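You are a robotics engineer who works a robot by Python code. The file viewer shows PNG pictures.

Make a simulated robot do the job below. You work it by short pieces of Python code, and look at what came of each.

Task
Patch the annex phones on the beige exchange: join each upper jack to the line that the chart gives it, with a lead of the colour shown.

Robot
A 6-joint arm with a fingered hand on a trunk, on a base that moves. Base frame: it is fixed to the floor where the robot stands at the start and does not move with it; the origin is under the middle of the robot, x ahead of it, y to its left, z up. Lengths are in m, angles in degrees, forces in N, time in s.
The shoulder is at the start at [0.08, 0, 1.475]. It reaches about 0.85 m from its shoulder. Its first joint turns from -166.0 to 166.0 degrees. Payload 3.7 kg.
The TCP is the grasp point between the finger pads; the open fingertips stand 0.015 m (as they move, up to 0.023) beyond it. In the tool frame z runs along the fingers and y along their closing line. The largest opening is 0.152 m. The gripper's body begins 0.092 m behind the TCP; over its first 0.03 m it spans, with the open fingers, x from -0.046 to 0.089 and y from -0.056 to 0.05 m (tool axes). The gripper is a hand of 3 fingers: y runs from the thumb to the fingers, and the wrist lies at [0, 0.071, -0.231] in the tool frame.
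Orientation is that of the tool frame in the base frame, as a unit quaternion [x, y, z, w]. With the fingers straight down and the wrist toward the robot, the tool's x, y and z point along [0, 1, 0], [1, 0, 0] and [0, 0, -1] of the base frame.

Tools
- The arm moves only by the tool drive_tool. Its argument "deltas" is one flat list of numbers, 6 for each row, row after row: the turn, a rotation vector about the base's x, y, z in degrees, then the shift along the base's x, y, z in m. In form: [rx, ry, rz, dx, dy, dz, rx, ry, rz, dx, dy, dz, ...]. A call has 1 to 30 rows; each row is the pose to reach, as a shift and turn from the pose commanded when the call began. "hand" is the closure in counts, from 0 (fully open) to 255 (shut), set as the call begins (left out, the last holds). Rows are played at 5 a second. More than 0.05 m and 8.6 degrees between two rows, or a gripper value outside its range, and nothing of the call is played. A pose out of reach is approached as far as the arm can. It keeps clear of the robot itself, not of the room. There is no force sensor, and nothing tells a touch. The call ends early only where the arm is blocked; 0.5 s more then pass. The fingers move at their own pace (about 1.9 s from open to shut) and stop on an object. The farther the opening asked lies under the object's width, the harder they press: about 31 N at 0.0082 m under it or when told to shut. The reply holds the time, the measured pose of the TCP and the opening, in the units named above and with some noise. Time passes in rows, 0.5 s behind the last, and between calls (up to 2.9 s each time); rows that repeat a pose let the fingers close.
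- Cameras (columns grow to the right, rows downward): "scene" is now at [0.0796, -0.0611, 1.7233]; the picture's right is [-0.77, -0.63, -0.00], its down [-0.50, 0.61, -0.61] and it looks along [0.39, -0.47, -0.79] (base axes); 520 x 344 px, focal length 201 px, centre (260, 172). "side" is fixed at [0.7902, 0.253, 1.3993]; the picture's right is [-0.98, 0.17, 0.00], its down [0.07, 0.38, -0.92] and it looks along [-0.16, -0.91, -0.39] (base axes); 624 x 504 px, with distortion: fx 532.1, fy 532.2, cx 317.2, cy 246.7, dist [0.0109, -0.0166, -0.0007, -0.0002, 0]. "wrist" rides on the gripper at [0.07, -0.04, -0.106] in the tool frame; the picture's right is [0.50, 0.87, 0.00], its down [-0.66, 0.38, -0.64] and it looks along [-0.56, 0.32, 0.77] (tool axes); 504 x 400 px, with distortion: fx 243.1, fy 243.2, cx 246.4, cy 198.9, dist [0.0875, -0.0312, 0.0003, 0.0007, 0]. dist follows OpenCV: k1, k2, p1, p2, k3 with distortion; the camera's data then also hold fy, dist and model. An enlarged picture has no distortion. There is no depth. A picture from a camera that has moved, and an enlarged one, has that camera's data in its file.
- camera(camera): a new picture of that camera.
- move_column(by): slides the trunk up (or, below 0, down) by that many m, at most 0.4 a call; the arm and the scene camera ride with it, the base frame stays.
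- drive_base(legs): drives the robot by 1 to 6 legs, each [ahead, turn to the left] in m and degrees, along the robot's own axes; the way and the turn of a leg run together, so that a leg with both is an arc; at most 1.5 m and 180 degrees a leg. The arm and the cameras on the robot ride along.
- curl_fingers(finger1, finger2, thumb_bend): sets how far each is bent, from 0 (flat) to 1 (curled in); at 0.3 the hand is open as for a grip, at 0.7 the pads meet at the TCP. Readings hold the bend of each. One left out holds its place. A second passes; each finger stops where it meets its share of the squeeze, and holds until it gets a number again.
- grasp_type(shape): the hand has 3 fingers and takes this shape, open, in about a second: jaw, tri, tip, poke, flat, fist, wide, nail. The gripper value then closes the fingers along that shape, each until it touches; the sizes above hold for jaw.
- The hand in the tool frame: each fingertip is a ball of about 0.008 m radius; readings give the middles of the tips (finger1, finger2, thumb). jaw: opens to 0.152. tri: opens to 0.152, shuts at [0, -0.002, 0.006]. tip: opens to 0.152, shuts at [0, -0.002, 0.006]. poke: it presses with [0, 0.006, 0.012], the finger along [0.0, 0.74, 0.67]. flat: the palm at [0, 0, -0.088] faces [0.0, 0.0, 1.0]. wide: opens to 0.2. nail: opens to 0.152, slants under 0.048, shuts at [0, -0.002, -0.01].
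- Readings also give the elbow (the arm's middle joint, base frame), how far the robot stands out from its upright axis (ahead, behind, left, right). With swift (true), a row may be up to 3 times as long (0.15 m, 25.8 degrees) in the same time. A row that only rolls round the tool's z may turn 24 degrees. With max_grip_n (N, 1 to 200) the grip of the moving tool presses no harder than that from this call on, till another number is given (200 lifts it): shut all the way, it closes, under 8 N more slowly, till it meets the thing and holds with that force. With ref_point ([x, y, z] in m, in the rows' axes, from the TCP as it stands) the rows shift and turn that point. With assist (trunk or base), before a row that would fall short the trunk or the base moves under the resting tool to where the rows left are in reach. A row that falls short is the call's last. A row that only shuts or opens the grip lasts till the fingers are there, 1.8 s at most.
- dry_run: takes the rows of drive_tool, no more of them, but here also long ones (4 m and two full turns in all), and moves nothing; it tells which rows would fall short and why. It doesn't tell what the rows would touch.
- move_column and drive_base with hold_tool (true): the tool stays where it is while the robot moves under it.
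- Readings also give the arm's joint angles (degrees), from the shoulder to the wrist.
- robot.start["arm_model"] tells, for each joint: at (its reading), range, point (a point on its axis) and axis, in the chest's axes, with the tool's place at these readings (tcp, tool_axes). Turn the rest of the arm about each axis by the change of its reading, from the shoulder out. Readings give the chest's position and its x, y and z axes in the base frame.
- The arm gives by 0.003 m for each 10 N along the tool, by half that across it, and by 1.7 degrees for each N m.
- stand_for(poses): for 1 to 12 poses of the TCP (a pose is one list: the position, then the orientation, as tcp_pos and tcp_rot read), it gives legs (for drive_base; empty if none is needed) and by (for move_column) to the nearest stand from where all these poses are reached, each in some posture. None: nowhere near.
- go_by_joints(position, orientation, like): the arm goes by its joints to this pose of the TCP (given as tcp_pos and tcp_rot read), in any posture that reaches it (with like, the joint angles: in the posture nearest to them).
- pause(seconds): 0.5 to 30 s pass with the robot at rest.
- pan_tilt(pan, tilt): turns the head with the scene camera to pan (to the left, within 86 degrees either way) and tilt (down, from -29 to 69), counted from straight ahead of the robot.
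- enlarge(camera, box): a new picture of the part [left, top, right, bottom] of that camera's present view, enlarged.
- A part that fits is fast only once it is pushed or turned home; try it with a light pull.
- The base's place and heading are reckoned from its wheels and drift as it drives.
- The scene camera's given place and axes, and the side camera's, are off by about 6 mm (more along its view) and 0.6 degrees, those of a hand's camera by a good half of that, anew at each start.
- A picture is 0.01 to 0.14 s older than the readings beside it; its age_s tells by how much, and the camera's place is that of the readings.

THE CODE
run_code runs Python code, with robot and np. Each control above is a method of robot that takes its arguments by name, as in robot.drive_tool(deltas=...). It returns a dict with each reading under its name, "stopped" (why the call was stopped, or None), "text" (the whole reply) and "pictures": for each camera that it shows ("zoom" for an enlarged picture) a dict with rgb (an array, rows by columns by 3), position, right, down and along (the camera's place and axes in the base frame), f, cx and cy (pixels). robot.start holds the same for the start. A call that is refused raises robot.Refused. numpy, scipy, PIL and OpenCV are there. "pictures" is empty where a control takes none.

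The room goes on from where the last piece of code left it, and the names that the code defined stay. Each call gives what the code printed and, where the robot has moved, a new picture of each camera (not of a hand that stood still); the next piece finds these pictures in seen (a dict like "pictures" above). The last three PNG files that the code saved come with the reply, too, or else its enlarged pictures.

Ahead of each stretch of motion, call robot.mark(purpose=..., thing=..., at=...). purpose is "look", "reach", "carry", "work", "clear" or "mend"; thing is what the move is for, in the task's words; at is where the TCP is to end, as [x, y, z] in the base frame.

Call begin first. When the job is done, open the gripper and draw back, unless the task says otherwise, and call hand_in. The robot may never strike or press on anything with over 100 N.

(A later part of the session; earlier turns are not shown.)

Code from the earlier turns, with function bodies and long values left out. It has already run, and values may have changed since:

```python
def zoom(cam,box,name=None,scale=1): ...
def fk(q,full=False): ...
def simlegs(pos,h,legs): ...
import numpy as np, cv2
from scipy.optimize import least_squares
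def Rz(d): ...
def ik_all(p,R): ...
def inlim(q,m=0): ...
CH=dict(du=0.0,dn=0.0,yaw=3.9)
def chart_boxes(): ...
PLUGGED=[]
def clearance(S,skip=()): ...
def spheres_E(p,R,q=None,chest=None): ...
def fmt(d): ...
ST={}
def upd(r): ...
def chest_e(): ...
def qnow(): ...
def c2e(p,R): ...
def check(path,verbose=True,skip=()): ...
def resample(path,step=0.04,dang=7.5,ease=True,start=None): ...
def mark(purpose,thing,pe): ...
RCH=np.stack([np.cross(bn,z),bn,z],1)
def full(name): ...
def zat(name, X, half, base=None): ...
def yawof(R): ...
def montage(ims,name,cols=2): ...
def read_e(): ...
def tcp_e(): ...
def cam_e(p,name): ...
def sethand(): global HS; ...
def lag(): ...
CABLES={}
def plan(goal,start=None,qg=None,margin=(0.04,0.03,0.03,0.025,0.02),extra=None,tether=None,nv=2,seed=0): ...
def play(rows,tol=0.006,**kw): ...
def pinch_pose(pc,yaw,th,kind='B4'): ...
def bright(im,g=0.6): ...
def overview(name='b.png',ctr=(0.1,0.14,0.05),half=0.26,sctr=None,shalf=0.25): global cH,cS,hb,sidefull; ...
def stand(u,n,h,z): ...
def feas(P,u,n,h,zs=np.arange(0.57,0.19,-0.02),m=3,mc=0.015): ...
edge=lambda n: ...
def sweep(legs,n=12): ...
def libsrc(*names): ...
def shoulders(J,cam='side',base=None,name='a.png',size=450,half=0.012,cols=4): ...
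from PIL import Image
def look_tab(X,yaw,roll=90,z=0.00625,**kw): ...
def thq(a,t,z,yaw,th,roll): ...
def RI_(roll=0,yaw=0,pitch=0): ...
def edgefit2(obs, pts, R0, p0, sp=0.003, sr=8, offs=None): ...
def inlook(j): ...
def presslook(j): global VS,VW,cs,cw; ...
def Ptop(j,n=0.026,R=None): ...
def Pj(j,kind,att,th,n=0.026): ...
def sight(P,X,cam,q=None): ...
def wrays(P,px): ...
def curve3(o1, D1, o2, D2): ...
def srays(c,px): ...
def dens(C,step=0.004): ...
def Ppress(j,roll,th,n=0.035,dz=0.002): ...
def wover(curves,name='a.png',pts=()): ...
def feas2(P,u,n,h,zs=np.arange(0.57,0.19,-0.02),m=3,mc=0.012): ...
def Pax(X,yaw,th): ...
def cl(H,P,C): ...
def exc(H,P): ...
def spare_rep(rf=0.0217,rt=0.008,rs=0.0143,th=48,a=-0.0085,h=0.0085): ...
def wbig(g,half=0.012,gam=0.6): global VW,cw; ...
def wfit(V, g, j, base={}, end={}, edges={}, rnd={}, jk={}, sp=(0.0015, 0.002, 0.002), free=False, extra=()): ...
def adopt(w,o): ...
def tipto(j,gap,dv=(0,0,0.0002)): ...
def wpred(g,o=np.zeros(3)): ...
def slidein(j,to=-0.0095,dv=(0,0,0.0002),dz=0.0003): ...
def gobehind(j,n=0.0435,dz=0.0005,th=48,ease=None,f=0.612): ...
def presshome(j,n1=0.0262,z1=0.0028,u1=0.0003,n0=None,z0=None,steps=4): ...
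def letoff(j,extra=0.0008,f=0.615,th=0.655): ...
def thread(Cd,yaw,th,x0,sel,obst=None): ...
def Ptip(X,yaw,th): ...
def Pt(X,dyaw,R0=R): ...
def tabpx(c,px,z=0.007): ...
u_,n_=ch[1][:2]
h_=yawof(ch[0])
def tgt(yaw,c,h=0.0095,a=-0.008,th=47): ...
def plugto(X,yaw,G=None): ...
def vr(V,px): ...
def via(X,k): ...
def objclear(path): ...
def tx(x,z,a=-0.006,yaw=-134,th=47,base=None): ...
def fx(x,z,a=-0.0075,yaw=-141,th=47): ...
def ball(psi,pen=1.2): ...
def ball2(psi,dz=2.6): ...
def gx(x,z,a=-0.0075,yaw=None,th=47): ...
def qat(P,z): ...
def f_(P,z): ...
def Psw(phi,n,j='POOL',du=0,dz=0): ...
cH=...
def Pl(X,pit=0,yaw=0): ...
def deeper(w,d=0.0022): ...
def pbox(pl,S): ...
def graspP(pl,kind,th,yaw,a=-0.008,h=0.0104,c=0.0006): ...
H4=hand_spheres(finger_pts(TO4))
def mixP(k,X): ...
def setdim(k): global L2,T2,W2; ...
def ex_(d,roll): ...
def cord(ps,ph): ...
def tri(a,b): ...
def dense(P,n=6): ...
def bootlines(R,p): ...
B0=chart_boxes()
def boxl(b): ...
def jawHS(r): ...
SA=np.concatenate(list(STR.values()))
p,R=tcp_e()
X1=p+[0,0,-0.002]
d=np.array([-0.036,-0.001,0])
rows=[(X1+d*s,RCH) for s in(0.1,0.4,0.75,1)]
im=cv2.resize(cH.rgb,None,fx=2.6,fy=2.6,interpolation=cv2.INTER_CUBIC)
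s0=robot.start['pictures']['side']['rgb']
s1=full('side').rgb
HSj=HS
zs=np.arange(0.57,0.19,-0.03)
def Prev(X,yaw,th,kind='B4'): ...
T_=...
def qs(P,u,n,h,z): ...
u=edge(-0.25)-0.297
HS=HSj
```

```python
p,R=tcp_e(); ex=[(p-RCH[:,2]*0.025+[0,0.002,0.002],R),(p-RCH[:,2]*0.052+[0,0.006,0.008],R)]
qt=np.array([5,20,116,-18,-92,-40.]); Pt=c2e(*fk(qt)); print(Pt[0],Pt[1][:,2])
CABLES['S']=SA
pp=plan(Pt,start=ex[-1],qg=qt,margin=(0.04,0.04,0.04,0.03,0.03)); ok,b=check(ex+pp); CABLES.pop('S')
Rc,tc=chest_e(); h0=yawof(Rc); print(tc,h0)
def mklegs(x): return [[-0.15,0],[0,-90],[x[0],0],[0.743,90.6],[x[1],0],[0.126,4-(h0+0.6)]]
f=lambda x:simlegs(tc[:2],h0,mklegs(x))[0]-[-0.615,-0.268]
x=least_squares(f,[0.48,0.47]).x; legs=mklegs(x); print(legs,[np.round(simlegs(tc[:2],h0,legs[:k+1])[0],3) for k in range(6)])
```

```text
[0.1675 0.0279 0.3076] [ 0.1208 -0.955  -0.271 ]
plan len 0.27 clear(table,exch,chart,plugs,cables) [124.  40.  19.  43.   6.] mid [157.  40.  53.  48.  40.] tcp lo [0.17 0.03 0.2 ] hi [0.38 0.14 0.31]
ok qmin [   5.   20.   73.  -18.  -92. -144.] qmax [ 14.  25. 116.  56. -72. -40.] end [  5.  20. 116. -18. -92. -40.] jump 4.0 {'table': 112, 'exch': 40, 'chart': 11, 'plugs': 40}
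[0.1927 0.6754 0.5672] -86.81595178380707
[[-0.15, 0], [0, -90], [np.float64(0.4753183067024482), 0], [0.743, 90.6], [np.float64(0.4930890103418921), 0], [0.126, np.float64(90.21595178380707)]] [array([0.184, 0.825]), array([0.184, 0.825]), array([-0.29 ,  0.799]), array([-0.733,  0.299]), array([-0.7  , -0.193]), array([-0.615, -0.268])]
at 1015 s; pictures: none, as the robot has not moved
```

```python
qt=np.array([17,17,121,-10,-92,-50.]); Pt=c2e(*fk(qt)); print(Pt[0],Pt[1][:,2])
CABLES['S']=SA
pp=plan(Pt,start=ex[-1],qg=qt,margin=(0.04,0.04,0.04,0.03,0.03)); ok,b=check(ex+pp); CABLES.pop('S')
def sweepq(legs,q,n=14):
    Rc,tc=chest_e(); h=yawof(Rc); pc,Rt=fk(q); best={}; T=[]
    for k in range(len(legs)):
        for s in np.linspace(0,1,n):
            p,hh=simlegs(tc[:2],h,legs[:k]+[[legs[k][0]*s,legs[k][1]*s]]); ch=(Rz(hh),np.r_[p,tc[2]]); S=spheres_E(ch[0]@pc+ch[1],ch[0]@Rt,q,ch); T.append(S)
            for kk,v in clearance(S).items(): best[kk]=min(best.get(kk,9),v)
    T=np.concatenate(T); print(fmt(best),'to copier centre',(np.linalg.norm(T[:,:2]-[-0.99,1.0],axis=1)-T[:,3]).min().round(2),'lowest',(T[:,2]-T[:,3]).min().round(2),'n min',T[:,1].min().round(2))
sweepq(legs,qt); sweepq(legs,np.array([20,18,116,25,-98,-140.]))
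```

```text
[0.0988 0.0606 0.3055] [ 0.126  -0.9505 -0.2842]
plan len 0.31 clear(table,exch,chart,plugs,cables) [124.  58.  19.  42.   6.] mid [155.  58.  60.  47.  40.] tcp lo [0.1  0.06 0.2 ] hi [0.38 0.14 0.31]
ok qmin [   5.   17.   73.  -10.  -92. -144.] qmax [ 19.  25. 121.  56. -72. -50.] end [ 17.  17. 121. -10. -92. -50.] jump 4.0 {'table': 112, 'exch': 58, 'chart': 11, 'plugs': 40}
{'table': 209, 'exch': 74, 'chart': 263, 'plugs': 116} to copier centre 0.11 lowest 0.19 n min -0.85
{'table': 197, 'exch': 117, 'chart': 169, 'plugs': 113} to copier centre 0.2 lowest 0.19 n min -0.74
at 1015 s; pictures: none, as the robot has not moved
```

```python
for qt in(np.array([-18,14,122,-10,-88,-50.]),np.array([-20,18,122,0,-92,-70.]),np.array([-28,6,118,-33,-100,62.])):
    Pt=c2e(*fk(qt)); print(qt,Pt[0].round(3),Pt[1][:,2].round(2)); sweepq(legs,qt)
```

```text
[-18.  14. 122. -10. -88. -50.] [0.421 0.108 0.299] [ 0.66 -0.71 -0.26]
{'table': 209, 'exch': 46, 'chart': 15, 'plugs': 121} to copier centre 0.37 lowest 0.18 n min -0.77
[-20.  18. 122.   0. -92. -70.] [0.483 0.152 0.307] [ 0.84 -0.42 -0.35]
{'table': 209, 'exch': 65, 'chart': 33, 'plugs': 148} to copier centre 0.4 lowest 0.19 n min -0.73
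[ -28.    6.  118.  -33. -100.   62.] [0.235 0.16  0.232] [-0.61 -0.77 -0.21]
{'table': 177, 'exch': 87, 'chart': 74, 'plugs': 121} to copier centre 0.28 lowest 0.17 n min -0.73
at 1015 s; pictures: none, as the robot has not moved
```

```python
qt=np.array([-7,14,121,-14,-92,-45.]); Pt=c2e(*fk(qt)); print(Pt[0].round(3)); sweepq(legs,qt)
CABLES['S']=SA
pp=plan(Pt,start=ex[-1],qg=qt,margin=(0.04,0.04,0.045,0.03,0.03)); ok,b=check(ex+pp); CABLES.pop('S')
assert ok and b['chart']>0.008
play(resample(ex+pp,0.04,7.5)); print(qnow())
b=sweep(legs); assert min(b.values())>0.03
overview(name='a.png',ctr=(0.3,0.1,0.08),half=0.3,shalf=0.28)
```

```text
[0.302 0.073 0.281]
{'table': 207, 'exch': 27, 'chart': 74, 'plugs': 94} to copier centre 0.28 lowest 0.18 n min -0.81
plan len 0.14 clear(table,exch,chart,plugs,cables) [124.  64.  19.  43.   6.] mid [151.  65.  49.  53.  40.] tcp lo [0.3  0.07 0.2 ] hi [0.38 0.14 0.28]
ok qmin [  -7.   14.   73.  -14.  -92. -144.] qmax [ 12.  25. 121.  56. -72. -45.] end [ -7.  14. 121. -14. -92. -45.] jump 4.0 {'table': 112, 'exch': 64, 'chart': 11, 'plugs': 40}
off target [-0.004  -0.0098 -0.0151] 3.67
Traceback (most recent call last):
  File "code714", line 5, in <module>
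    play(resample(ex+pp,0.04,7.5)); print(qnow())
    ~~~~^^^^^^^^^^^^^^^^^^^^^^^^^^
  File "code70", line 15, in play
    if r['stopped'] or np.linalg.norm(err)>0.014: raise RuntimeError('off target')
                                                  ^^^^^^^^^^^^^^^^^^^^^^^^^^^^^^^^
RuntimeError: off target
at 1019 s; pictures: scene, wrist, side
```

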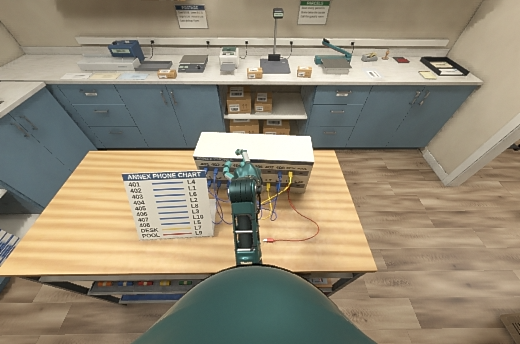

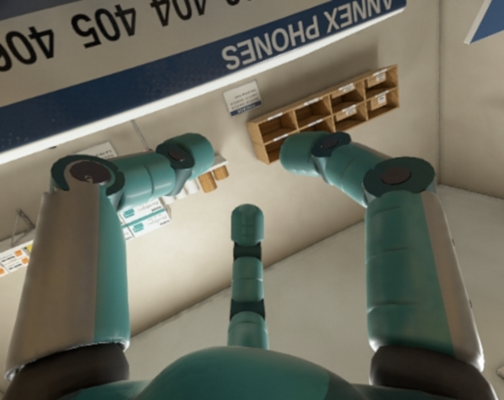

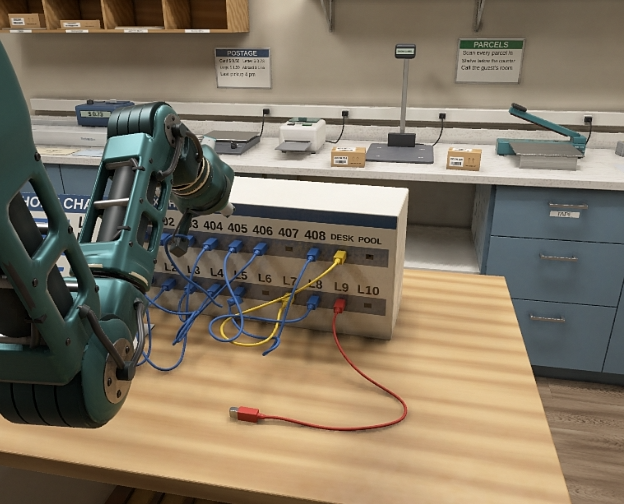

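```python
print(ST['r']['text'][:900]); print(qnow()); lag()
c=zat('side',[0.3,0.08,0.09],0.16); Image.fromarray(bright(c.rgb,0.7)).resize((1560,1260),Image.LANCZOS).save('a.png')
c2=zat('scene',[0.3,0.1,0.08],0.17); Image.fromarray(bright(c2.rgb,0.8)).resize((1560,1032),Image.LANCZOS).save('b.png')
```

```text
time_s: 1018.4
tcp_pos: [0.7892, -0.5027, 1.1703]
tcp_rot: [0.747, 0.262, -0.215, 0.572]
gripper_width: 0.0425
shape: jaw
bend: [0.59, 0.59, 0.58]
fingertips: [[0.0251, 0.014, 0.0054], [-0.0252, 0.0138, 0.0057], [0.0, -0.0283, 0.0065]]
joint angles: [-5.7, 10.6, 0.0, 119.7, -12.1, -83.3, -44.4]
elbow: [0.9162, -0.0758, 1.1433]
joints allow a turn about the tool's z of: [230.0, -100.0]
trunk travel left (down, up): [-0.833, 0.007]
robot x, y, heading: [0.9782, 0.0847, -114.5]
stands out: [0.646, 0.268, 0.304, 0.304]
chest position: [0.9756, 0.0799, 1.4705]
chest axes: [[-0.4164, -0.9092, -0.0078], [0.9092, -0.4164, 0.0004], [-0.0036, -0.0069, 1.0]]
head pan, tilt: [0.0, 50.0]
[ -5.7  10.6 119.7 -12.1 -83.3 -44.4]
lag mm [ -4.   -9.8 -15.1] rot [-3.3 -1.1  1.1] tips [[0.0251, 0.014, 0.0054], [-0.0252, 0.0138, 0.0057], [0.0, -0.0283, 0.0065]]
at 1025 s; pictures: a.png, b.png
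```

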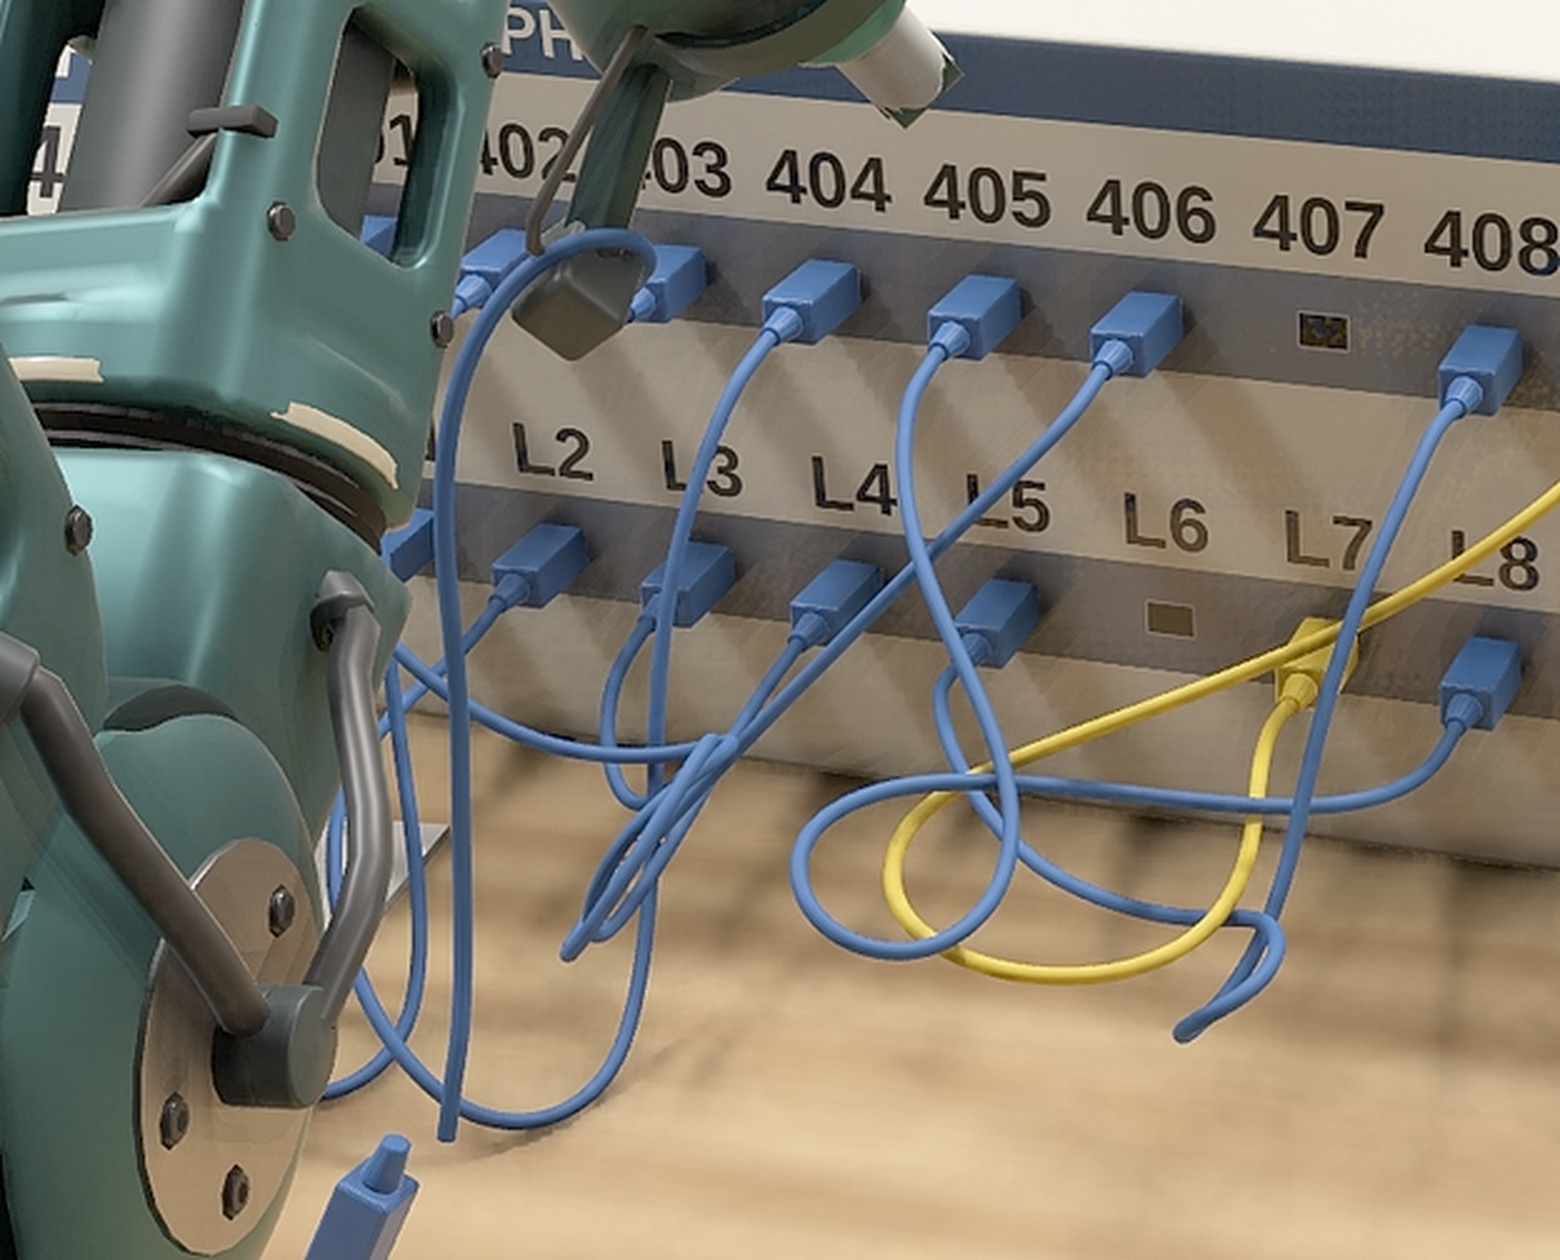

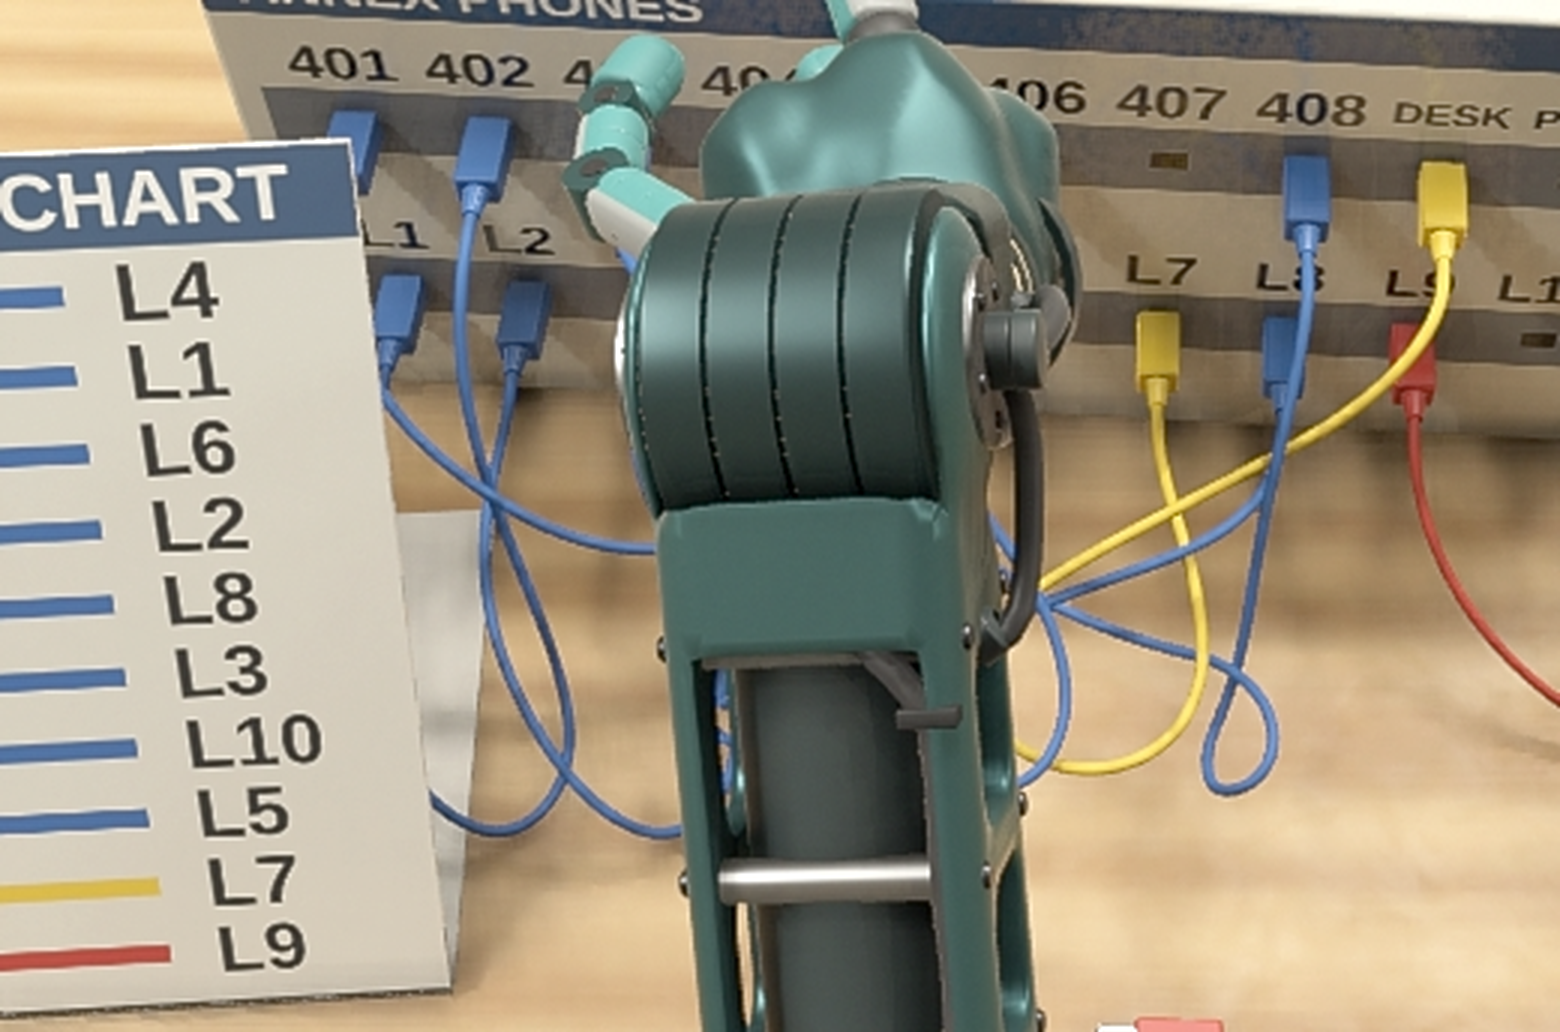

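```python
r=robot.camera(camera='side'); print(r['text'][:700])
sidefull=full('side')
def szoom(box,name,sc=2.2):
    c=cam_e(zoom('side',box),'side'); Image.fromarray(bright(c.rgb,0.7)).resize((int(624*sc),int(504*sc)),Image.LANCZOS).save(name); return c
cA=szoom([115,335,205,408],'a.png'); cB=szoom([140,205,230,278],'b.png'); cC=szoom([60,280,300,474],'c.png')
```

```text
taken
at 1032 s; pictures: a.png, b.png, c.png
```

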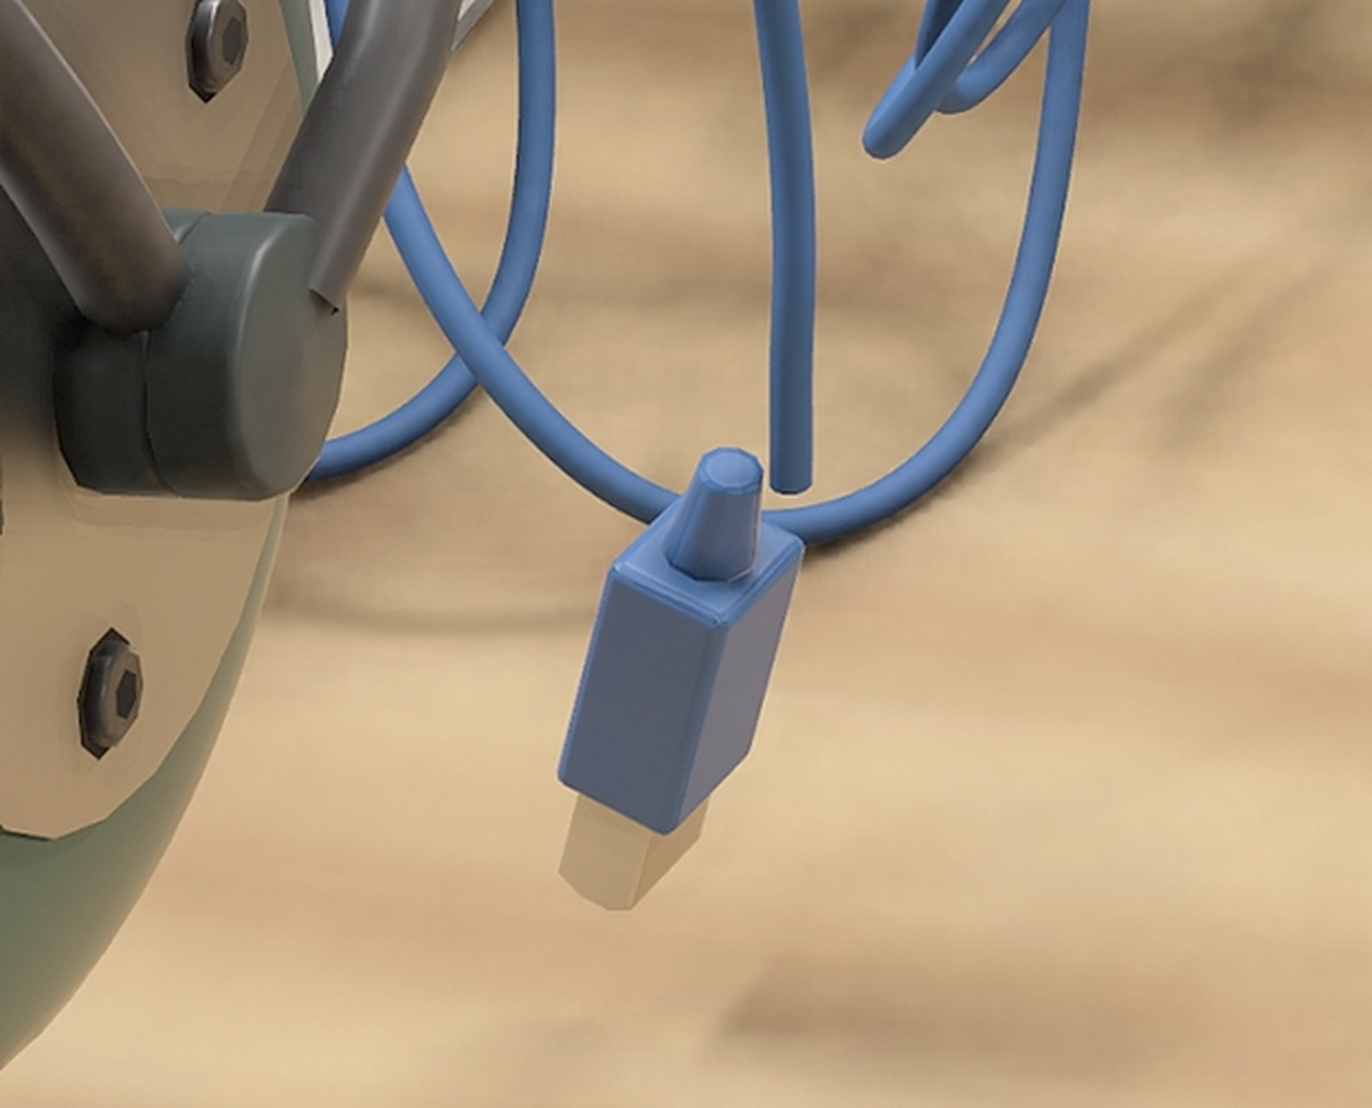

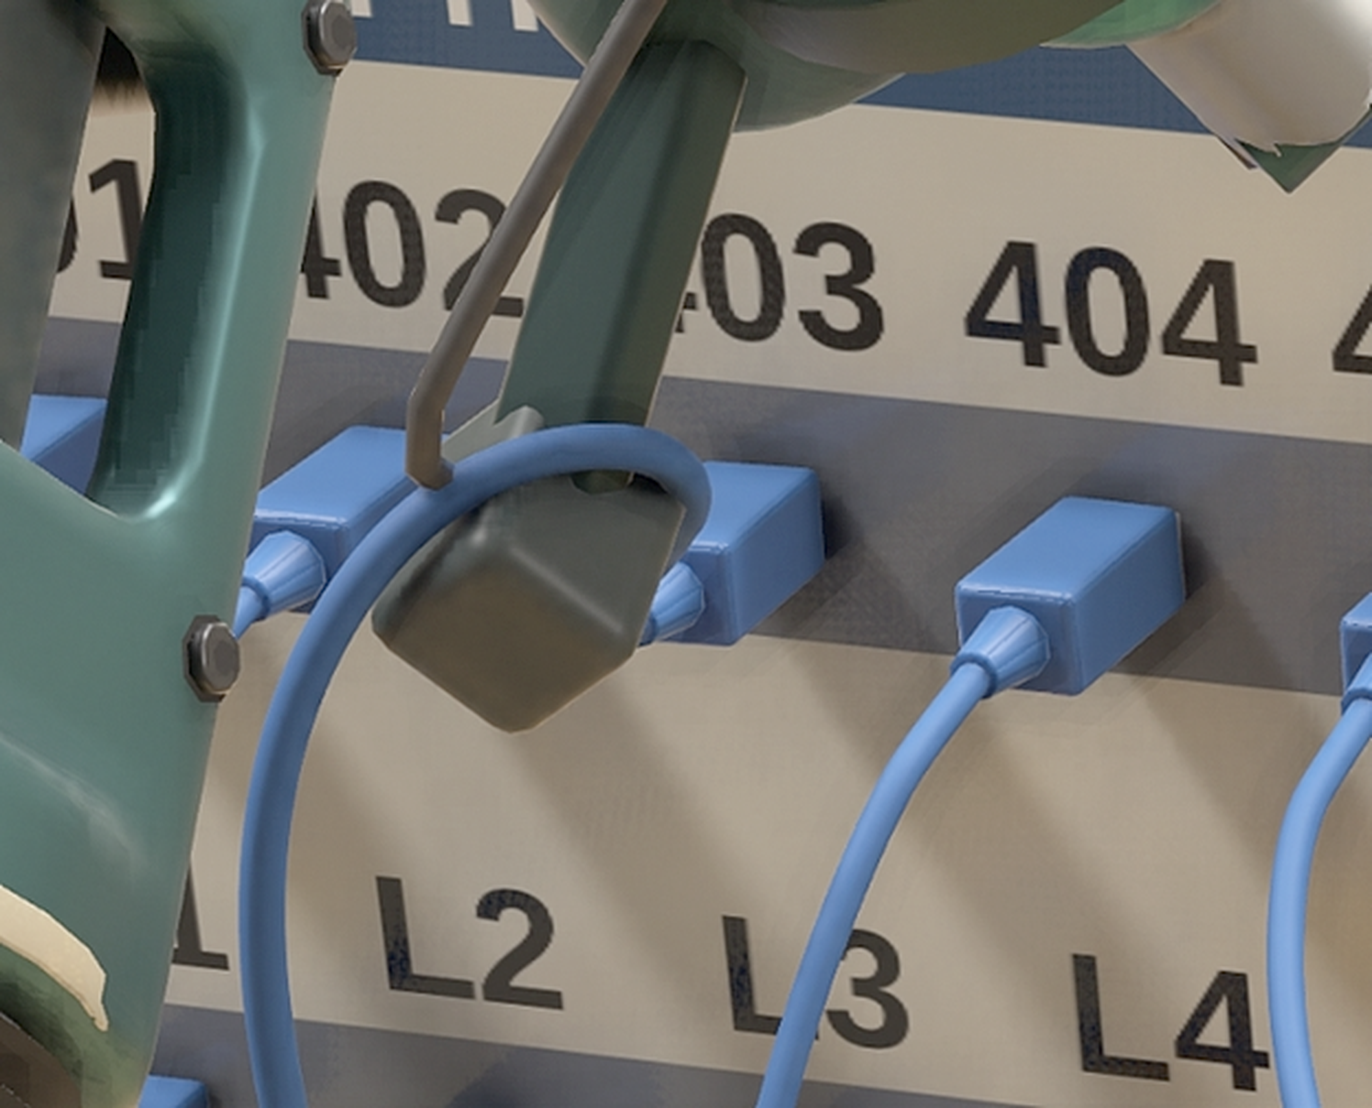

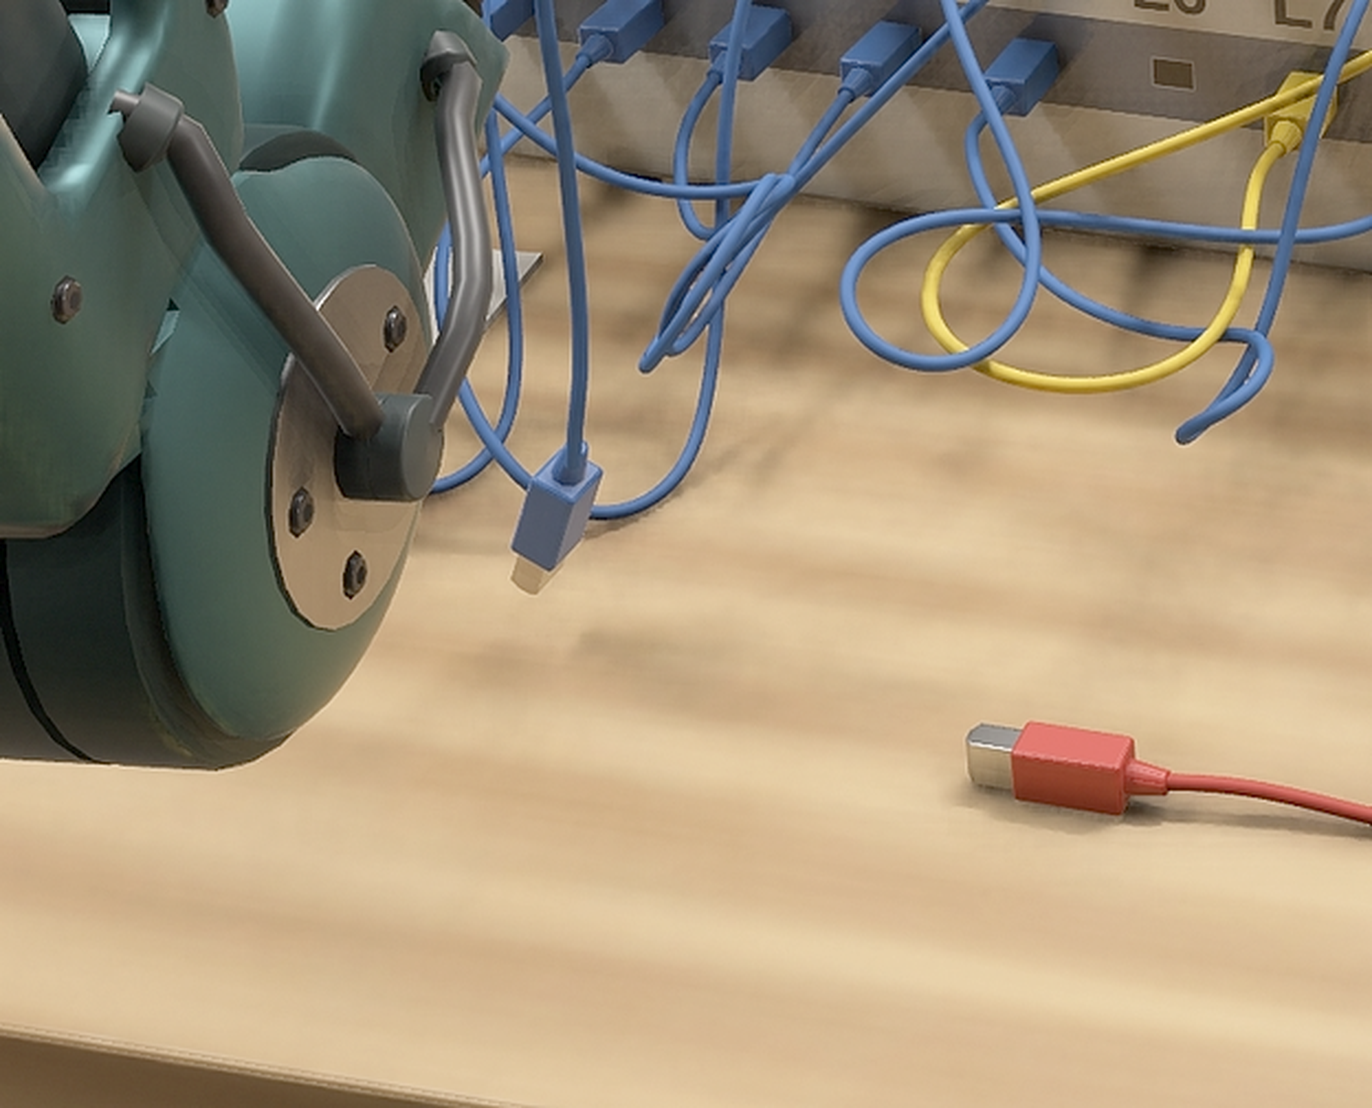

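```python
PLUGGED.remove('L6')
mark('mend','blue lead 403-L6: pulled out by the hand camera',tcp_e()[0])
r=upd(robot.pause(seconds=0.5)); print(r['text'][:600]); lag(); print(qnow())
p,R=read_e(); cam=p+R@[0.07,-0.04,-0.106]; print('cam',cam,'stalk dir',R@[0.866,-0.5,0],'z',R[:,2])
shoulders(['403','404','402','405','406','L5','L4','L3'],name='a.png')
cC=szoom([90,190,330,384],'c.png')
HS=H4; zs=np.arange(0.57,0.29,-0.03)
for X in((0.1,0.28),(0.2,0.29),(0.25,0.24),(0.3,0.28)):
    for nn in(0.675,0.76):
        print(X,nn,[(y,feas(Prev(X,y,48),u_,nn,h_,zs,m=2).strip()) for y in(150,180,210,240,270,300,330,0,30)])
for nn in(0.675,0.76): print('L6 top',nn,feas2(Pj('L6','B4','top',48),u_,nn,h_))
HS=HSj
```

```text
time_s: 1032.5
tcp_pos: [0.7963, -0.4951, 1.1832]
tcp_rot: [0.767, 0.261, -0.209, 0.548]
gripper_width: 0.0425
shape: jaw
bend: [0.59, 0.59, 0.58]
fingertips: [[0.0251, 0.014, 0.0054], [-0.0252, 0.0138, 0.0057], [0.0, -0.0283, 0.0065]]
joint angles: [-6.9, 13.8, 0.0, 121.0, -13.9, -91.7, -45.3]
elbow: [0.9124, -0.0954, 1.1452]
trunk travel left (down, up): [-0.833, 0.007]
robot x, y, heading: [0.9782, 0.0847, -114.5]
stands out: [0.637, 0.268, 0.304, 0.304]
chest position: [0.9816, 0.0893, 1.4712]
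chest axes: [[-0.416, -0.9094, -0.0002], [0.9094, -0.416, -0.0001], [0.0, -0.0003, 1.0]]
head pan
lag mm [-1.2  0.2 -2.2] rot [-0.   0.2  0.2] tips [[0.0251, 0.014, 0.0054], [-0.0252, 0.0138, 0.0057], [0.0, -0.0283, 0.0065]]
[ -6.9  13.8 121.  -13.9 -91.7 -45.3]
cam [0.2722 0.1971 0.2405] stalk dir [ 0.1862  0.4145 -0.8908] z [ 0.4116 -0.8562 -0.3123]
(0.1, 0.28) 0.675 [(150, '.'), (180, '.'), (210, '57-57'), (240, '48-57'), (270, '42-57'), (300, '39-57'), (330, '39-57'), (0, '42-57'), (30, '57-57')]
(0.1, 0.28) 0.76 [(150, '54-54'), (180, '57-57'), (210, '54-57'), (240, '48-57'), (270, '39-57'), (300, '36-57'), (330, '36-57'), (0, '36-57'), (30, '54-54')]
(0.2, 0.29) 0.675 [(150, '.'), (180, '.'), (210, '.'), (240, '54-57'), (270, '42-57'), (300, '42-57'), (330, '39-57'), (0, '42-57'), (30, '45-48')]
(0.2, 0.29) 0.76 [(150, '54-54'), (180, '57-57'), (210, '57-57'), (240, '51-57'), (270, '42-57'), (300, '36-57'), (330, '36-57'), (0, '36-57'), (30, '39-48')]
(0.25, 0.24) 0.675 [(150, '54-57'), (180, '.'), (210, '.'), (240, '54-57'), (270, '45-57'), (300, '39-57'), (330, '36-57'), (0, '39-57'), (30, '39-54')]
(0.25, 0.24) 0.76 [(150, '.'), (180, '51-51'), (210, '57-57'), (240, '51-57'), (270, '42-57'), (300, '36-57'), (330, '33-57'), (0, '33-57'), (30, '33-51')]
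(0.3, 0.28) 0.675 [(150, '57-57'), (180, '.'), (210, '.'), (240, '57-57'), (270, '48-57'), (300, '42-57'), (330, '39-57'), (0, '39-57'), (30, '42-57')]
(0.3, 0.28) 0.76 [(150, '48-48'), (180, '54-54'), (210, '57-57'), (240, '54-57'), (270, '45-57'), (300, '39-57'), (330, '36-57'), (0, '36-57'), (30, '36-57')]
L6 top 0.675 39-57(3)
L6 top 0.76 29-57(3)
at 1038 s; pictures: scene, wrist, side, a.png, c.png
```

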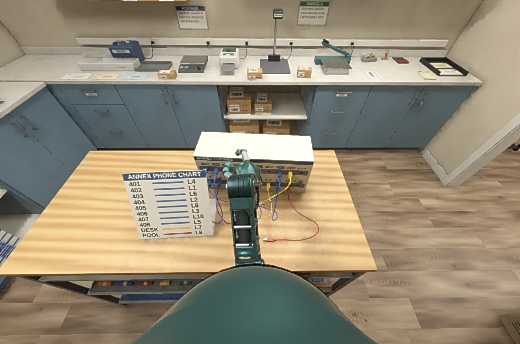

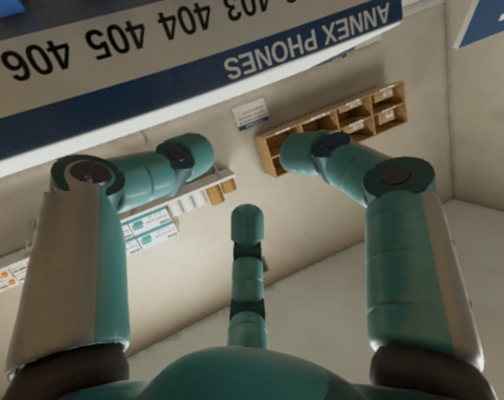

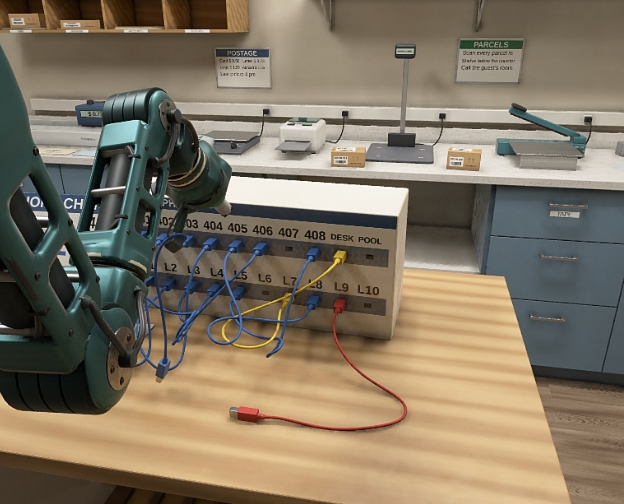

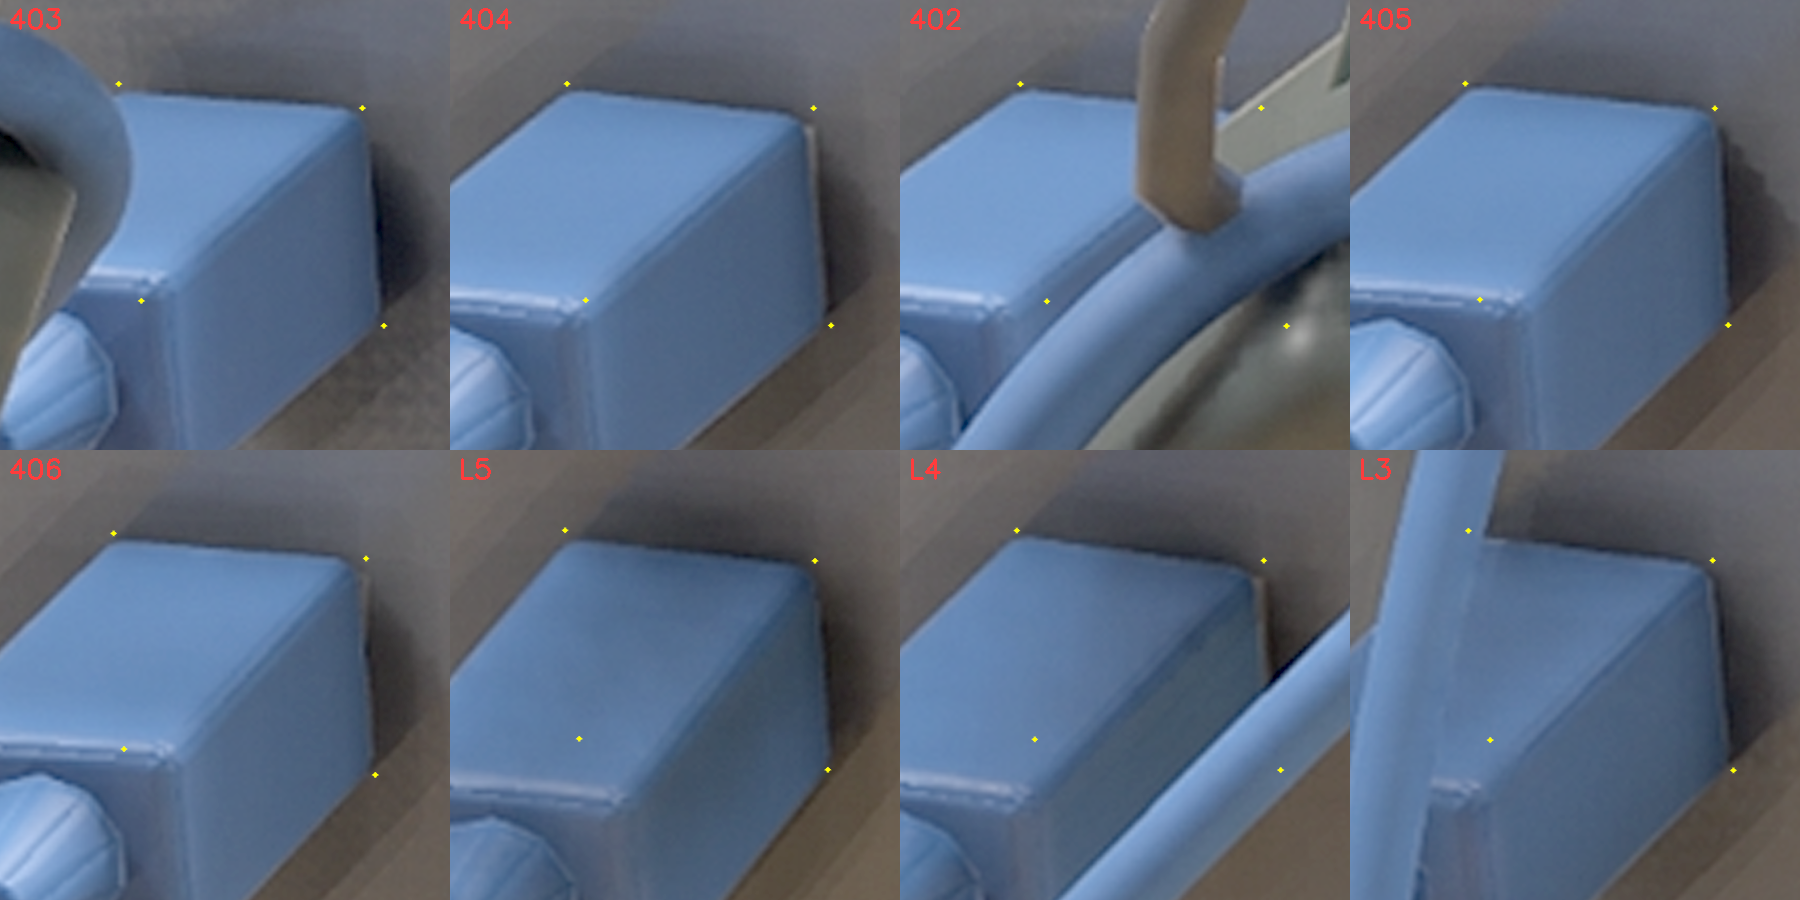

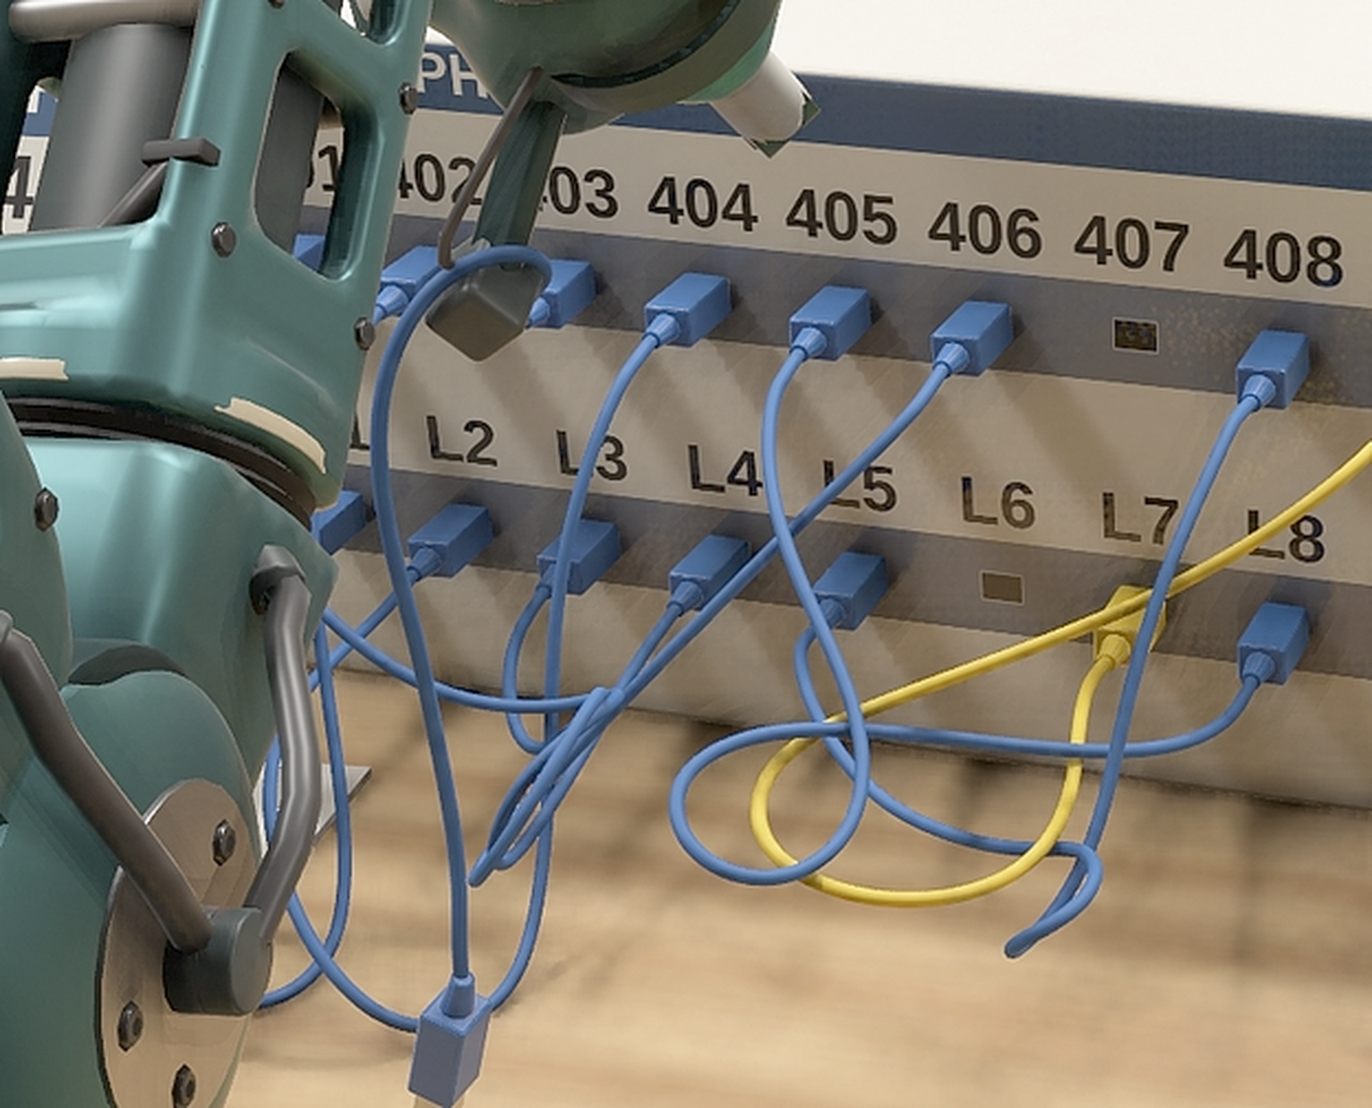

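```python
import itertools
cA=szoom([125,340,200,400],'a.png'); cA2=szoom([125,340,200,400],'b.png')
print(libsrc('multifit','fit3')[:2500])
```

```text
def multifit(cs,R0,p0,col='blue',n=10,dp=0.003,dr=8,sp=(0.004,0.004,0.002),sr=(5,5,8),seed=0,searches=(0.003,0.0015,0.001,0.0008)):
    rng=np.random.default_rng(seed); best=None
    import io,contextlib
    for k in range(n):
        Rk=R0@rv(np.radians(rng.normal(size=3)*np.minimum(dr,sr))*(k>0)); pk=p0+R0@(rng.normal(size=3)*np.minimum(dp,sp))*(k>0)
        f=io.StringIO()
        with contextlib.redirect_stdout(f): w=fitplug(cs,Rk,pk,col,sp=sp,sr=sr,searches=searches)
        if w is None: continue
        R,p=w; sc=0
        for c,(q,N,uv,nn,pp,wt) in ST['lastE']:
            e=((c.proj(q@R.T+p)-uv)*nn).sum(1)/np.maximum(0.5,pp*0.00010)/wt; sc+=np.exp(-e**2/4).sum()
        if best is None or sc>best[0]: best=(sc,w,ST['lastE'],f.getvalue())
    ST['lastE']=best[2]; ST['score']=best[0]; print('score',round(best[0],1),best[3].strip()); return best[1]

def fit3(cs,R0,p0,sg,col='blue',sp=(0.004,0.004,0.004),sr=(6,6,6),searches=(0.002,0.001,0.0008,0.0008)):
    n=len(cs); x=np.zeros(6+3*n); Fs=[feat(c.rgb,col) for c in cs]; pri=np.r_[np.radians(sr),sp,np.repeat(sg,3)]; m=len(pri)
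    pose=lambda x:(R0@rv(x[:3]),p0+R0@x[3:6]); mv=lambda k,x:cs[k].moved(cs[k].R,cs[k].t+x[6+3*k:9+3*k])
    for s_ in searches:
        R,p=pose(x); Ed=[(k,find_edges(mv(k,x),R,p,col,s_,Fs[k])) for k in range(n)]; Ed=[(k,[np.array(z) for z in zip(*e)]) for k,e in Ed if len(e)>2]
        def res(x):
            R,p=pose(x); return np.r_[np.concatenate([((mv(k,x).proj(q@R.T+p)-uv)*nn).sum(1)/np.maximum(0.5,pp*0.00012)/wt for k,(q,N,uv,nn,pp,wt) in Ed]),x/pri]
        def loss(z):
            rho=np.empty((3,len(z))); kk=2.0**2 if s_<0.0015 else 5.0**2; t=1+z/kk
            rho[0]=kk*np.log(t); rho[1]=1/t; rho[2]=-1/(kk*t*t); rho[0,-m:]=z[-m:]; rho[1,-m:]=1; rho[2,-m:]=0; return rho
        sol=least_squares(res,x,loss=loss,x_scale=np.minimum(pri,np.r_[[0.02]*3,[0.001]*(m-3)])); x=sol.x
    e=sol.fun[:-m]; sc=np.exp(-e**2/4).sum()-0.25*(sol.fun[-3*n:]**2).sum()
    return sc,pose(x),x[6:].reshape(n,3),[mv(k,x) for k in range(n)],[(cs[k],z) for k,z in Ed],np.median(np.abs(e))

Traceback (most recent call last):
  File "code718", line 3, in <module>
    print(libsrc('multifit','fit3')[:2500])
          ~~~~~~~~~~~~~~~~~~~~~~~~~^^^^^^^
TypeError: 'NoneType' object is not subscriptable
at 1043 s; pictures: a.png, b.png
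```

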